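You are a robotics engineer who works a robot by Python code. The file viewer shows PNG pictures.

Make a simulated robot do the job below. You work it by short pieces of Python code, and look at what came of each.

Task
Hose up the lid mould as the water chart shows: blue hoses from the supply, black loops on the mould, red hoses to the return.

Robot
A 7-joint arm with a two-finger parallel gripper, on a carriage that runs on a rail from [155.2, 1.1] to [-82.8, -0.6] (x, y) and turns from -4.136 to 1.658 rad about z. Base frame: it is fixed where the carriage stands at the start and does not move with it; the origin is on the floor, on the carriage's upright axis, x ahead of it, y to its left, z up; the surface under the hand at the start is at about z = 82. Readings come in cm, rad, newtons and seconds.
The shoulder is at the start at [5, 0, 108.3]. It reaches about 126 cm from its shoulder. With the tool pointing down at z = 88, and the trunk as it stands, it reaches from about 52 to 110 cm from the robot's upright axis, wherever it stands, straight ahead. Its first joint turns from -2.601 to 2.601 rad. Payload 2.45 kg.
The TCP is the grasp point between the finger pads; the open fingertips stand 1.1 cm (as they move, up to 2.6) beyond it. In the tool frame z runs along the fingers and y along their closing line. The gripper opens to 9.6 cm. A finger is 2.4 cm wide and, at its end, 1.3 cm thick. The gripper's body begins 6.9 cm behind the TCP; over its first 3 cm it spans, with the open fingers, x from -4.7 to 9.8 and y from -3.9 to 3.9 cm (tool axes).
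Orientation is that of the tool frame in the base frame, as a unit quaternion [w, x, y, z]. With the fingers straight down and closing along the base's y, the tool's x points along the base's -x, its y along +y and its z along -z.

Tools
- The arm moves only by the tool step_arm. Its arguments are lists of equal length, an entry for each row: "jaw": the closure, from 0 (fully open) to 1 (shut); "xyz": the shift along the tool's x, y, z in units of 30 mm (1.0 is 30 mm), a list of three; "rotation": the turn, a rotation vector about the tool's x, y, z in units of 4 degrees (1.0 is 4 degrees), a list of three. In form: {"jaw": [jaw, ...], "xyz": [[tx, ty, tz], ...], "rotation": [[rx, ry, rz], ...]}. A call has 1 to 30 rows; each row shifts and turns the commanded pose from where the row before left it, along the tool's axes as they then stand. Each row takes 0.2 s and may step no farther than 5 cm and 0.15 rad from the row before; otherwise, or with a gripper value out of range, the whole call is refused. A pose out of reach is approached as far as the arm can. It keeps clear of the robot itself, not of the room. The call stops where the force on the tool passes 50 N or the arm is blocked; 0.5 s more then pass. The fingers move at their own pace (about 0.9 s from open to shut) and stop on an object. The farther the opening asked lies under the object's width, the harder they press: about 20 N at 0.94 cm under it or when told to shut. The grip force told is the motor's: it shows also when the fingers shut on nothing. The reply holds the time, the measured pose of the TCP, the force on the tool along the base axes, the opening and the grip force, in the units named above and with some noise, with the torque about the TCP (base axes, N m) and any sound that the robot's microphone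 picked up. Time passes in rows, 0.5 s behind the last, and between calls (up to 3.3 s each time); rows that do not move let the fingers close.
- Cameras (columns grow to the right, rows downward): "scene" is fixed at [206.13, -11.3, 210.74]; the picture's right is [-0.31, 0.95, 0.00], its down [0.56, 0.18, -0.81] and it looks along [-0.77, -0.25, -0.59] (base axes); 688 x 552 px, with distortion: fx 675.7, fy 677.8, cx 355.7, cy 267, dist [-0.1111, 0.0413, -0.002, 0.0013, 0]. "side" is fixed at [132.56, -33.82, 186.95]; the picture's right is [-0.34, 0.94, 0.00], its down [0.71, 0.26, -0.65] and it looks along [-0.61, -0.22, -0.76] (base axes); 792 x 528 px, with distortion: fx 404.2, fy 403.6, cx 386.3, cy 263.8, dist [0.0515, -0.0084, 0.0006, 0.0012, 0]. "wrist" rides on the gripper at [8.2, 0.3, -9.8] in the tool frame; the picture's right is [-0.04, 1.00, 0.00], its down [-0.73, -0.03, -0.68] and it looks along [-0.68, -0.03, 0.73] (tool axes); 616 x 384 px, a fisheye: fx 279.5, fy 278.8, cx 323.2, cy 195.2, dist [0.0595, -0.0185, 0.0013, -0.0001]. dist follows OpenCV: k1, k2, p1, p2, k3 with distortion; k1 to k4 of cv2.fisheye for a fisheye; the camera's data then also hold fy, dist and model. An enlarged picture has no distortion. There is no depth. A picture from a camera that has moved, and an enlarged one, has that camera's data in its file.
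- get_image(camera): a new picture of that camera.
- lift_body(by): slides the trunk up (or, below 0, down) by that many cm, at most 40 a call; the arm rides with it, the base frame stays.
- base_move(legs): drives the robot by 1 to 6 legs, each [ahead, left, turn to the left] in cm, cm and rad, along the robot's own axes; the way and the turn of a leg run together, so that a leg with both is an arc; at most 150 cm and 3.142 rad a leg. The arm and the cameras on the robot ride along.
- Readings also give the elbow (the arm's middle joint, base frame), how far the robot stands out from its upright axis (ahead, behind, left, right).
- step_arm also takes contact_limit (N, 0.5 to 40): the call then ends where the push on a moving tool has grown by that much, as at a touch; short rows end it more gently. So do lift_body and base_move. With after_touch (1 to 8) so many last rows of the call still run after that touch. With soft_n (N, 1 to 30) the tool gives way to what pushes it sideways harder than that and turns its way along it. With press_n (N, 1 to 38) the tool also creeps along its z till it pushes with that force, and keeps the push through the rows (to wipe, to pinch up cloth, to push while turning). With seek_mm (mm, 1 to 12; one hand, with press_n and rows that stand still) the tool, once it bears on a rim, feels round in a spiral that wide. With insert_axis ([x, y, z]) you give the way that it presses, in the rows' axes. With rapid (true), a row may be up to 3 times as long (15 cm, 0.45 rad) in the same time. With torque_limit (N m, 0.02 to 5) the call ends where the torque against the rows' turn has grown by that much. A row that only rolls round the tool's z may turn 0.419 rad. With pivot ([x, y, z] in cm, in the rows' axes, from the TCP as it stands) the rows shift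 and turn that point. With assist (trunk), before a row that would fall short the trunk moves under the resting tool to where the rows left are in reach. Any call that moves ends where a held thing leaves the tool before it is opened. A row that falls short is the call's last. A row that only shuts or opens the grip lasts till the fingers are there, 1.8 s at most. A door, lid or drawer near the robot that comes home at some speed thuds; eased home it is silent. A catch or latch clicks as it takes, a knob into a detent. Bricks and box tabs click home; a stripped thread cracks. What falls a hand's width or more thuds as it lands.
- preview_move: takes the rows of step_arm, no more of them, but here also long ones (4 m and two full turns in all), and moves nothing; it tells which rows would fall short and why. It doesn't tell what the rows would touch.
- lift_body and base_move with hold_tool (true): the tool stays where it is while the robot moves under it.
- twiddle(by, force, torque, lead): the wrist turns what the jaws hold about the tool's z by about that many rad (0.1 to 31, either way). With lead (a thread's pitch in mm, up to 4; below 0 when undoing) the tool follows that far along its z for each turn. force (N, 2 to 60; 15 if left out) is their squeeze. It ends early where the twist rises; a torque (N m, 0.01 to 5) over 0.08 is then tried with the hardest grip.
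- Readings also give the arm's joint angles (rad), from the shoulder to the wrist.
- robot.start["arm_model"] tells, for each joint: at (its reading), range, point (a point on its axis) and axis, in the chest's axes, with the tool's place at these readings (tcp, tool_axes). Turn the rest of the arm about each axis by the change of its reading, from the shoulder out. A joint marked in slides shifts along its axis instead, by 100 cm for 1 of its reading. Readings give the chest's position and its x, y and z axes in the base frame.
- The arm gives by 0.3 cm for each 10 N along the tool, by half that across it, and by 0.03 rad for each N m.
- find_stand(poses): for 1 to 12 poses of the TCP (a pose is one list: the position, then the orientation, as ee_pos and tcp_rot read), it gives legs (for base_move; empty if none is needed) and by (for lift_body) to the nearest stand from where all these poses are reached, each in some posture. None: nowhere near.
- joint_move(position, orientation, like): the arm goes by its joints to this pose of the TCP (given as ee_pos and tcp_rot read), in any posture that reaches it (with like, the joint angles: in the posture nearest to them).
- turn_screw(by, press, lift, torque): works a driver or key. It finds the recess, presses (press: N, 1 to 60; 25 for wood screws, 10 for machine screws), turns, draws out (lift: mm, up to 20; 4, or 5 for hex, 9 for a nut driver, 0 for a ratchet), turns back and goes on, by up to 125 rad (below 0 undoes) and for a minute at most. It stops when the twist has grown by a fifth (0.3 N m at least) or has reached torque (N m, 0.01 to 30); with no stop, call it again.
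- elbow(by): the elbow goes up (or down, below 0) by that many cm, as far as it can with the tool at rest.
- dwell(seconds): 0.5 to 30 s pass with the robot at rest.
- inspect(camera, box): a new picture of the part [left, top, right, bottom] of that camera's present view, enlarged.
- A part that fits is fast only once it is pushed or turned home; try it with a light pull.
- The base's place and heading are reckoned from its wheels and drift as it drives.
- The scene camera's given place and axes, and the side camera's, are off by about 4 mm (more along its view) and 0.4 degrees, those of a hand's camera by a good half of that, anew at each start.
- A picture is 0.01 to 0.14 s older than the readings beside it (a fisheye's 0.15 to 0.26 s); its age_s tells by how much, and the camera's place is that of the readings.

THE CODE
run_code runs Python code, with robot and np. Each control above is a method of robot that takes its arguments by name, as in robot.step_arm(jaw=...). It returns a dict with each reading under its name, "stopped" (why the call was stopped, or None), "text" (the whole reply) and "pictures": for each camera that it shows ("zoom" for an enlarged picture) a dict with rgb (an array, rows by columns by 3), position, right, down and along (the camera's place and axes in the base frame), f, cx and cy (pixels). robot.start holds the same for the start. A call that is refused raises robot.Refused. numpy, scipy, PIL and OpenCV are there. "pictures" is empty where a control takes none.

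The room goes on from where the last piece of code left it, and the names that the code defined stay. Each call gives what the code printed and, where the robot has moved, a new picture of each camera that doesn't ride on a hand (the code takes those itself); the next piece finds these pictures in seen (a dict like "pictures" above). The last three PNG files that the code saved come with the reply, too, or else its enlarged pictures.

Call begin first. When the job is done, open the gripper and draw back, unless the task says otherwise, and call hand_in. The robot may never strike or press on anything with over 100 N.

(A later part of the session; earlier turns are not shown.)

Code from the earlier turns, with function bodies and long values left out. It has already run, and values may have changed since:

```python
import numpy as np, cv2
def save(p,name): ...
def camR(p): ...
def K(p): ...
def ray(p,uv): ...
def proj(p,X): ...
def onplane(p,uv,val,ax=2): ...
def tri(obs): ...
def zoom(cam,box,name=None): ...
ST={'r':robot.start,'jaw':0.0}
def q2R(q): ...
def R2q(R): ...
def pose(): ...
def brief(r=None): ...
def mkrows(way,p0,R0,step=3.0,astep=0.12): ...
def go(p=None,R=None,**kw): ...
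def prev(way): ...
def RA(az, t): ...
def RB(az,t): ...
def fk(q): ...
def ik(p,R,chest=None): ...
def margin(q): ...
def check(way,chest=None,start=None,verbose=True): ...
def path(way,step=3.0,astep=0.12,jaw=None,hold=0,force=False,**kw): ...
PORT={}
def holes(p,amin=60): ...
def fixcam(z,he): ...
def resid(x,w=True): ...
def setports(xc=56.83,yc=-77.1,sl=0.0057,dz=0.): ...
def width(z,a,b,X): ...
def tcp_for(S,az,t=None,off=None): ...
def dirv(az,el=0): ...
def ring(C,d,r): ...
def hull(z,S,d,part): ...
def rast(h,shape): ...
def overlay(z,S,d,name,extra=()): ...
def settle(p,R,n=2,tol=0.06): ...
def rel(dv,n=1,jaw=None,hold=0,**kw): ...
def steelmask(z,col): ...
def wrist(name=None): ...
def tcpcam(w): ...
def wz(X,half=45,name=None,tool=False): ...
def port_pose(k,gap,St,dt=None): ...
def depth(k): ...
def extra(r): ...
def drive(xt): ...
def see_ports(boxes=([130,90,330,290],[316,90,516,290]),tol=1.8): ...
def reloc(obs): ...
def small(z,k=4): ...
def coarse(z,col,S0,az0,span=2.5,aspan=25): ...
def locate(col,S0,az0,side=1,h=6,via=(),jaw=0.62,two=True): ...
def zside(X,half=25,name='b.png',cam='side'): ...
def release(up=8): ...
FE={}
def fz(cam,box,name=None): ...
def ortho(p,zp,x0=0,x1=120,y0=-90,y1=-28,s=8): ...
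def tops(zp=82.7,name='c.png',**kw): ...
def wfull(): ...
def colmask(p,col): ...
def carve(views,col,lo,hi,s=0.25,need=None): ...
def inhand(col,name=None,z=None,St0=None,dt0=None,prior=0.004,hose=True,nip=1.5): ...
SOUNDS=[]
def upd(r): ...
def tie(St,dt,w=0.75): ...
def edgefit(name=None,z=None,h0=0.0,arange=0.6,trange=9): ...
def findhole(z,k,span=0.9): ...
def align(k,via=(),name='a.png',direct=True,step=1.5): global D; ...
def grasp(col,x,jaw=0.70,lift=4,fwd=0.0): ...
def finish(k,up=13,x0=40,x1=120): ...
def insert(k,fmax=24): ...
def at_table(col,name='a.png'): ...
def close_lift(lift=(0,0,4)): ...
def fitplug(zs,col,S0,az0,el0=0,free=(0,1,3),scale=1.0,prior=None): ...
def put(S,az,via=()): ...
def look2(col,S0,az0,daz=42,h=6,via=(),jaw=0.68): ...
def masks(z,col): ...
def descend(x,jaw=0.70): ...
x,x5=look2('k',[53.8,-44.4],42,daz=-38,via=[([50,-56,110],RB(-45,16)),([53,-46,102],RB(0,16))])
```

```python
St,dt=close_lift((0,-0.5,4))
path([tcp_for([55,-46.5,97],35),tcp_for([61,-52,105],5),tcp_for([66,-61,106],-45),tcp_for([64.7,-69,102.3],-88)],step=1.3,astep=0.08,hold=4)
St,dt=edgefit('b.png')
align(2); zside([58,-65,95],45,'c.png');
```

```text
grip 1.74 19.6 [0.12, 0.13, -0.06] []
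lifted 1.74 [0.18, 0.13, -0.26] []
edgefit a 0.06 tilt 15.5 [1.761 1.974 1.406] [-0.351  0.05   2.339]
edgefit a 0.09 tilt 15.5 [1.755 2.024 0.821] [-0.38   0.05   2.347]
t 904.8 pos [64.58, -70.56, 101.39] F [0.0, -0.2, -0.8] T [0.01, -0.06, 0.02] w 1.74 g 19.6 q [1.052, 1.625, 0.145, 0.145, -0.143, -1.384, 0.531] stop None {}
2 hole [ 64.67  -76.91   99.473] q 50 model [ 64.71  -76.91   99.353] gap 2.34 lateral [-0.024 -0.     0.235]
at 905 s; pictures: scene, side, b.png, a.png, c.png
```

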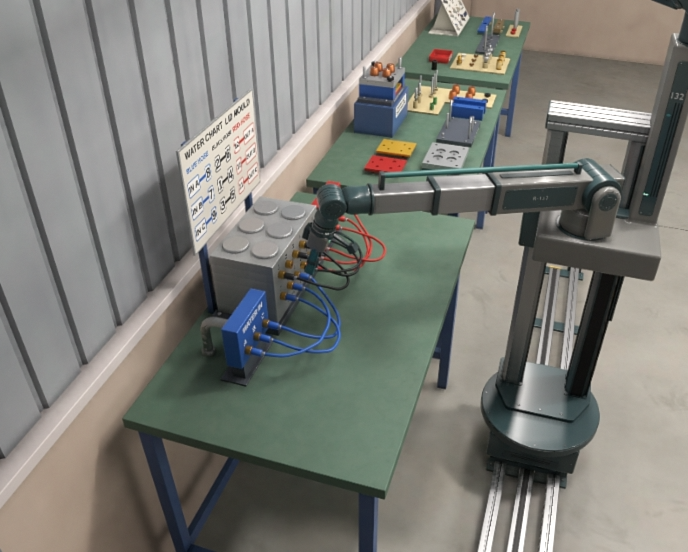

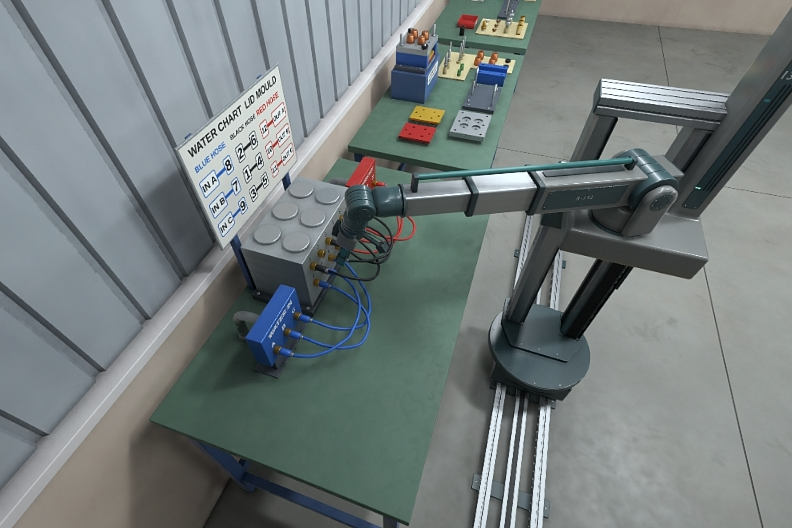

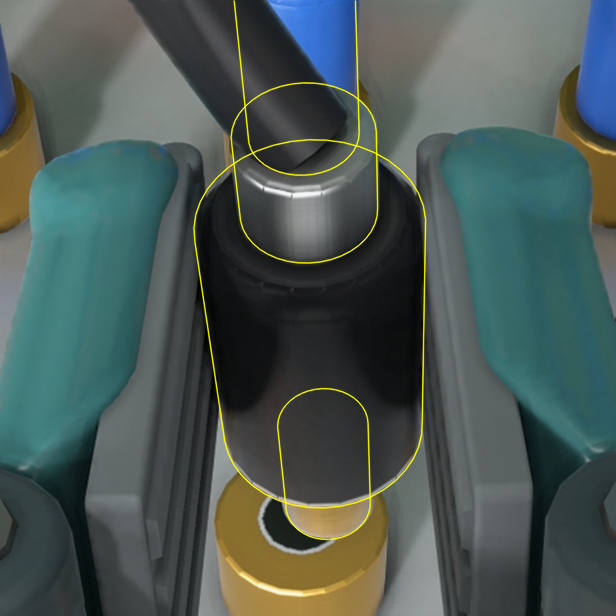

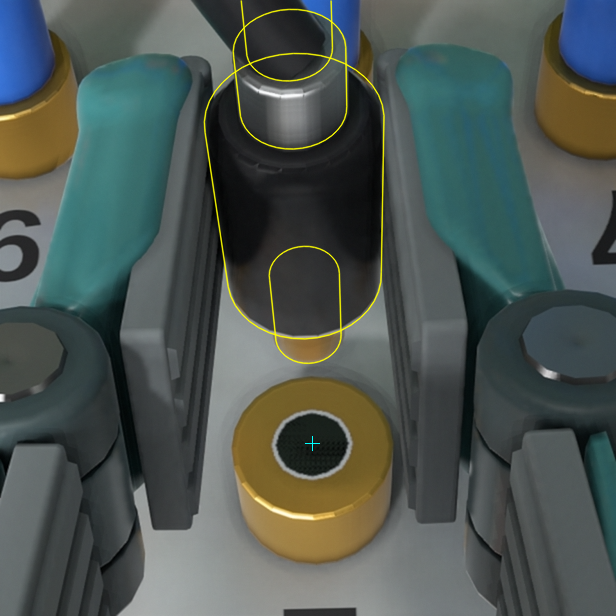

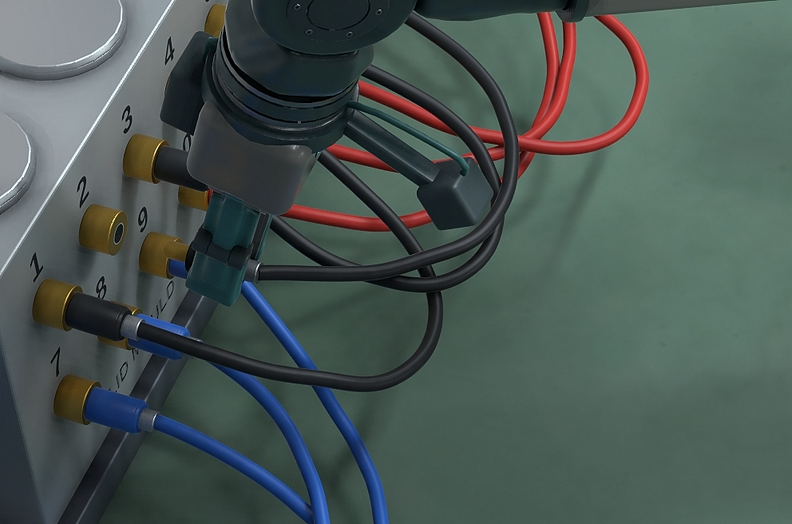

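```python
ok=finish(2,up=9,x0=20); print(SOUNDS)
```

```text
first stop (0.41, array([-0.14, -0.  ,  0.07])) [0.4, 5.5, -2.8]
0.58 [0.42, 6.32, -2.63]  | 0.79 [-0.08, 4.94, -3.25]  | 0.84 [-0.04, 6.14, -0.84]  | 0.95 [-0.41, 9.16, -0.77]  | 0.99 [-1.06, 10.95, -1.15]  | 1.01 [-1.1, 14.26, -1.21]  | 1.03 [-0.73, 15.7, -1.77]  | 1.54 [-0.12, 12.71, -1.48] ['heard: snap'] | 1.55 [-0.66, 15.28, -2.08]  | 1.56 [0.11, 18.72, -1.11]  | 
pull 4.4 N depth 1.51 was 1.56 [] HOLDS
t 922.3 pos [64.55, -69.11, 110.32] F [0.7, -0.4, -0.4] T [0.01, 0.04, 0.0] w 2.89 g 0.0 q [1.042, 1.747, 0.143, 0.143, -0.145, -1.503, 0.524] stop None {}
[(279.5, 'heard: snap'), (318.0, 'heard: snap'), (384.7, 'heard: snap'), (422.9, 'heard: snap'), (462.1, 'heard: snap'), (508.0, 'heard: snap'), (550.1, 'heard: snap'), (589.8, 'heard: snap'), (681.1, 'heard: snap'), (726.7, 'heard: snap'), (781.0, 'heard: snap'), (824.6, 'heard: snap'), (870.0, 'heard: snap'), (914.1, 'heard: snap')]
at 922 s; pictures: scene, side, b.png, c.png
```

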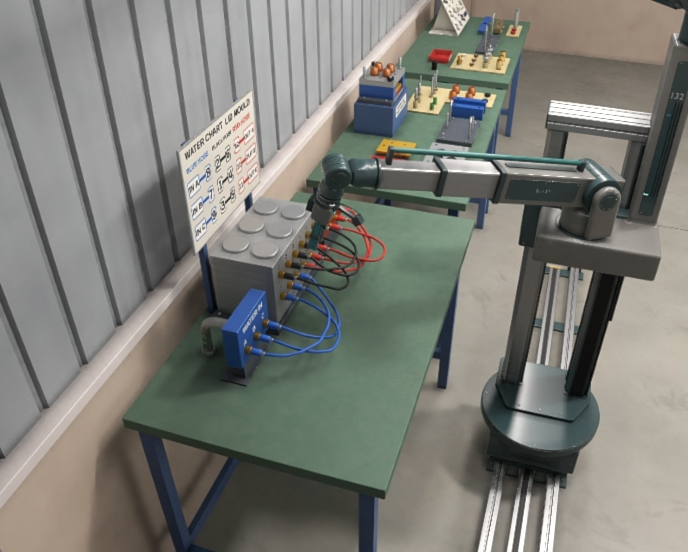

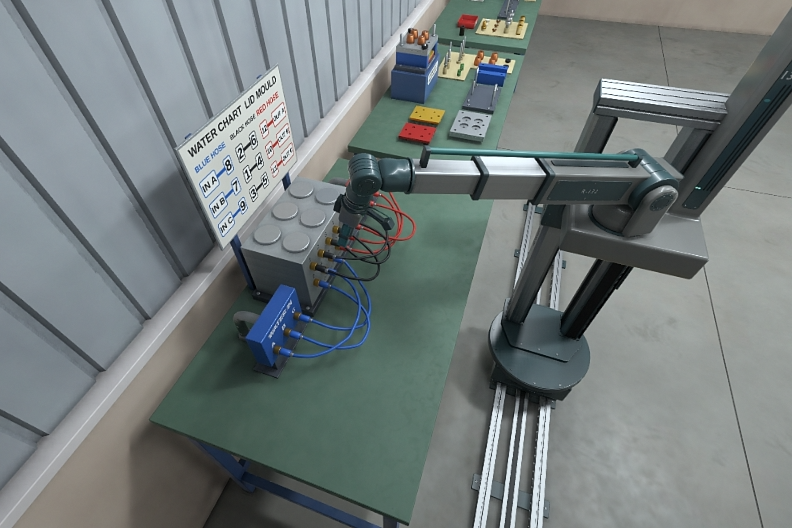

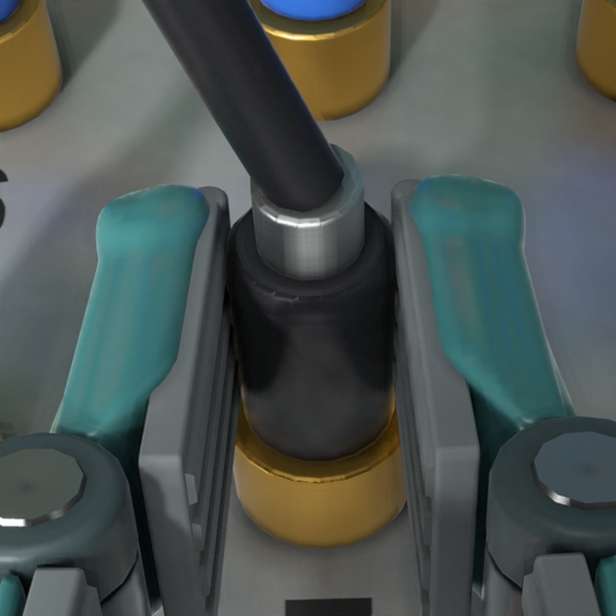

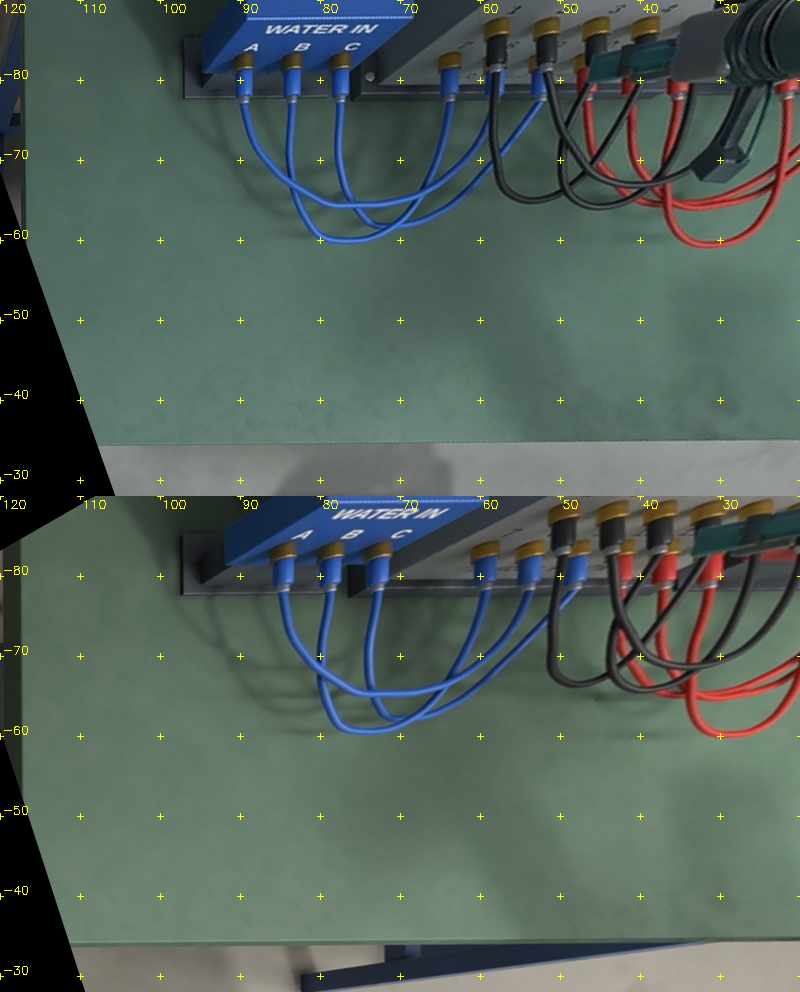

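```python
go([58,-58,116],RB(-90,45),jaw=0.0,hold=4)
w=wfull(); u=proj(w,[57,-98,120]); print(u)
go([58,-62,122],RB(-90,58),hold=4); w=wfull(); u=proj(w,[57,-98,120]); print(u)
z=zoom('wrist',[max(0,u[0]-150),max(0,u[1]-110),min(616,u[0]+150),min(384,u[1]+110)]); save(z['rgb'][::-1,::-1].copy(),'a.png')
path([([40,-56,118],RB(-90,30)),([12,-56,114],RB(-90,16))],hold=3); upd(robot.dwell(seconds=3)); brief()
zside([57,-72,95],42,'b.png')
a=zside([87,-73,92],24,None); b=zside([27,-73,92],20,None); save(np.vstack([a['rgb'],b['rgb']]),'c.png')
```

```text
[322.954 221.231]
[320.798 139.738]
t 932.8 pos [11.95, -55.76, 113.96] F [0.6, -0.3, -0.1] T [0.0, 0.01, 0.02] w 9.64 g 0.1 q [1.871, 1.88, 0.044, 0.044, 0.086, -1.613, -0.279] stop None {}
at 933 s; pictures: scene, side, a.png, b.png, c.png
```

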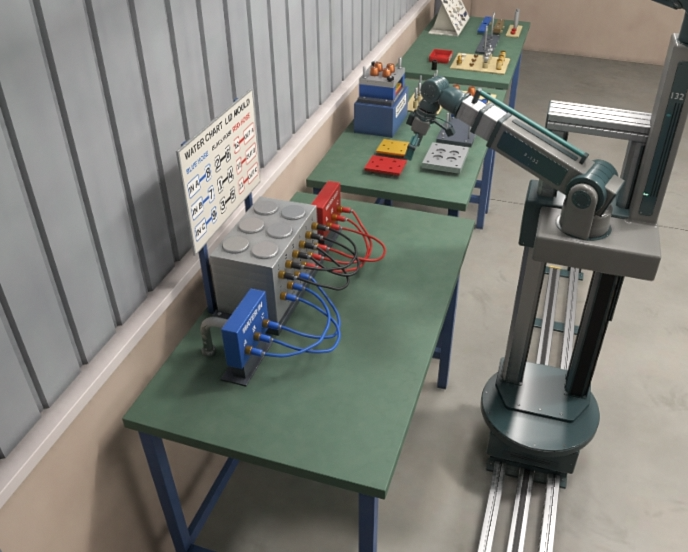

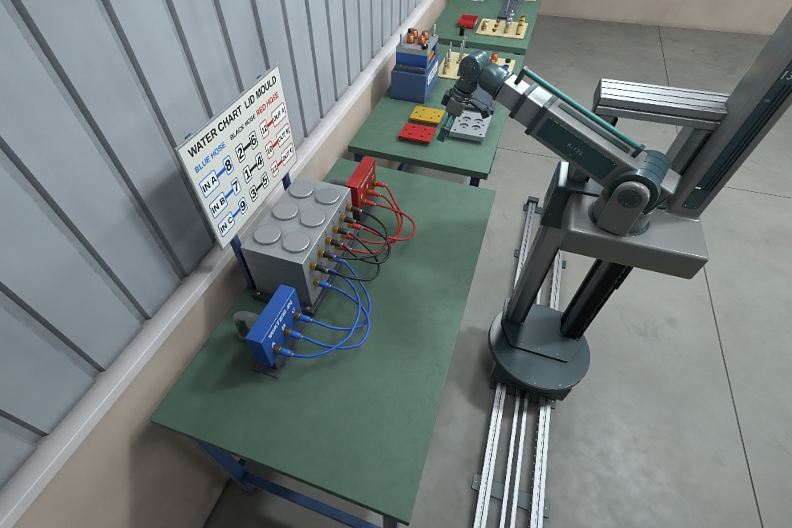

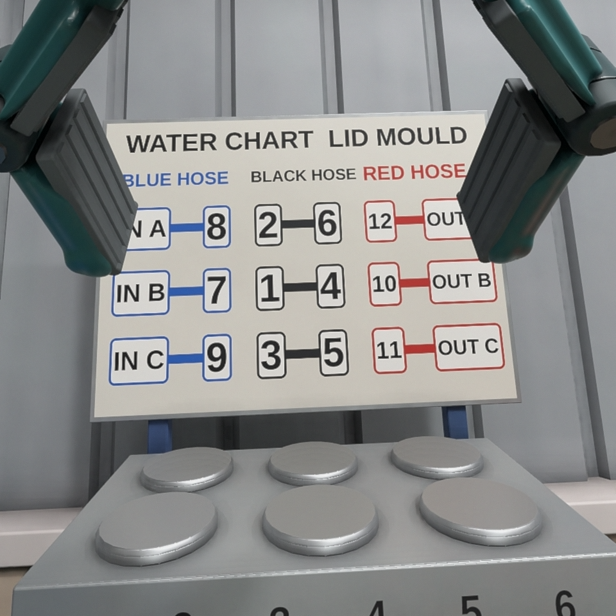

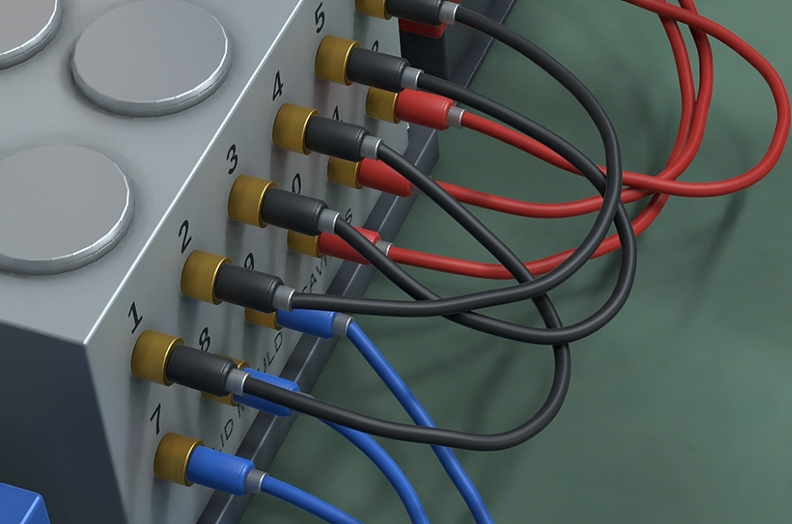

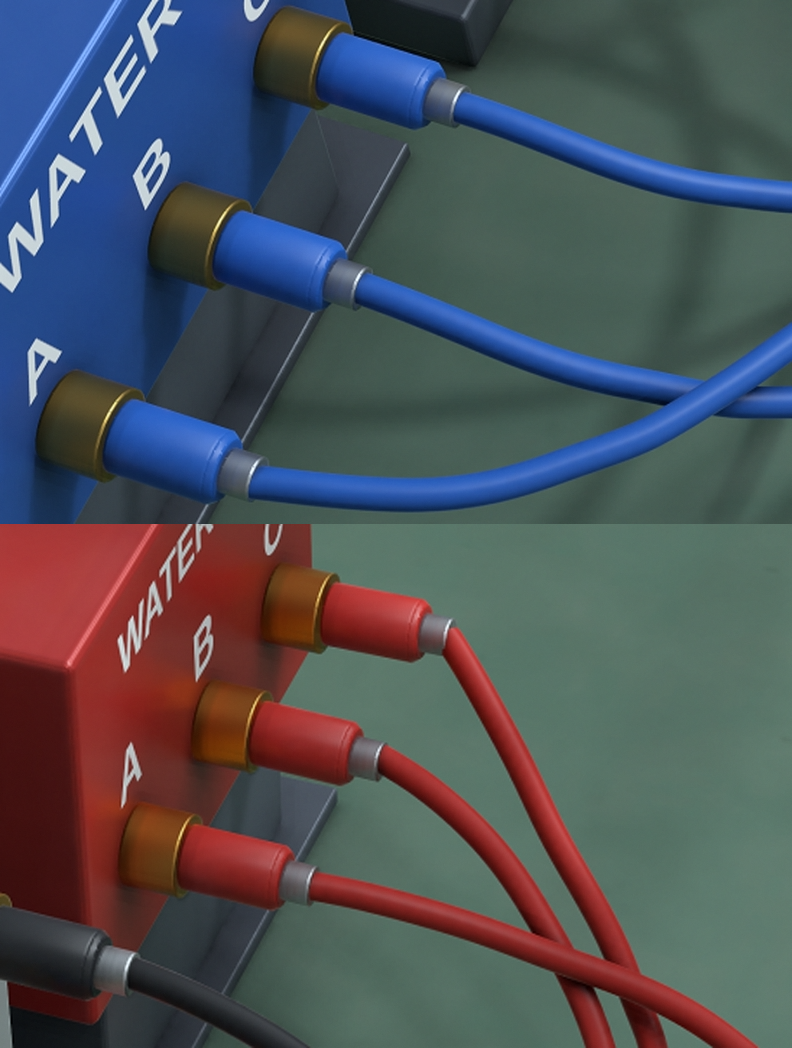

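```python
setports(); tiles=[]
for k in [1,2,3,4,5,6,7,8,9,10,11,12,'IA','IB','IC','OA','OB','OC']:
    S=PORT[k]-dirv(ST['az'])*1.4; cam='side'; u=proj(fixcam(robot.start['pictures'][cam],FE[cam]),S)
    z=fz(cam,[u[0]-14,u[1]-9,u[0]+14,u[1]+9]); im=np.ascontiguousarray(z['rgb'].copy())
    for part in('sleeve','fer'): cv2.polylines(im,[np.round(hull(z,S,dirv(ST['az']),part)*16).astype(np.int32)],True,(255,255,0),2,cv2.LINE_AA,4)
    c=proj(z,S).astype(int); sc=z['f']/np.linalg.norm(S-z['position']); hw,hh=int(4*sc),int(2.5*sc)
    t=cv2.getRectSubPix(im,(2*hw,2*hh),(float(c[0]),float(c[1]))); t=cv2.resize(t,(320,200),interpolation=cv2.INTER_AREA); cv2.putText(t,str(k),(5,22),0,0.7,(255,255,255),2); tiles.append(t)
save(np.vstack([np.hstack(tiles[i:i+3]) for i in range(0,18,3)]),'a.png')
```

```text
at 933 s; pictures: a.png
```

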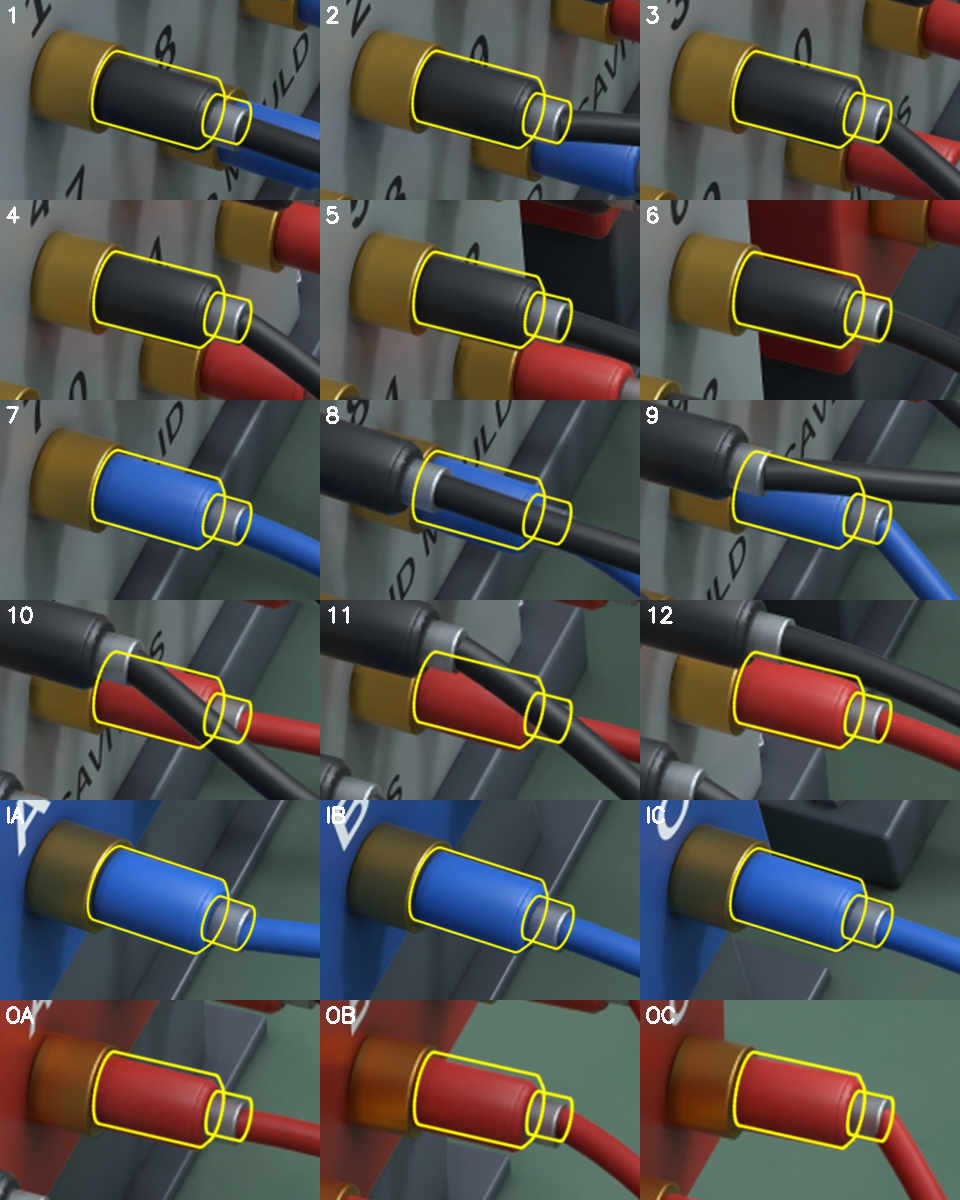

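Request:
hand_in()

```text
Handed in.
```

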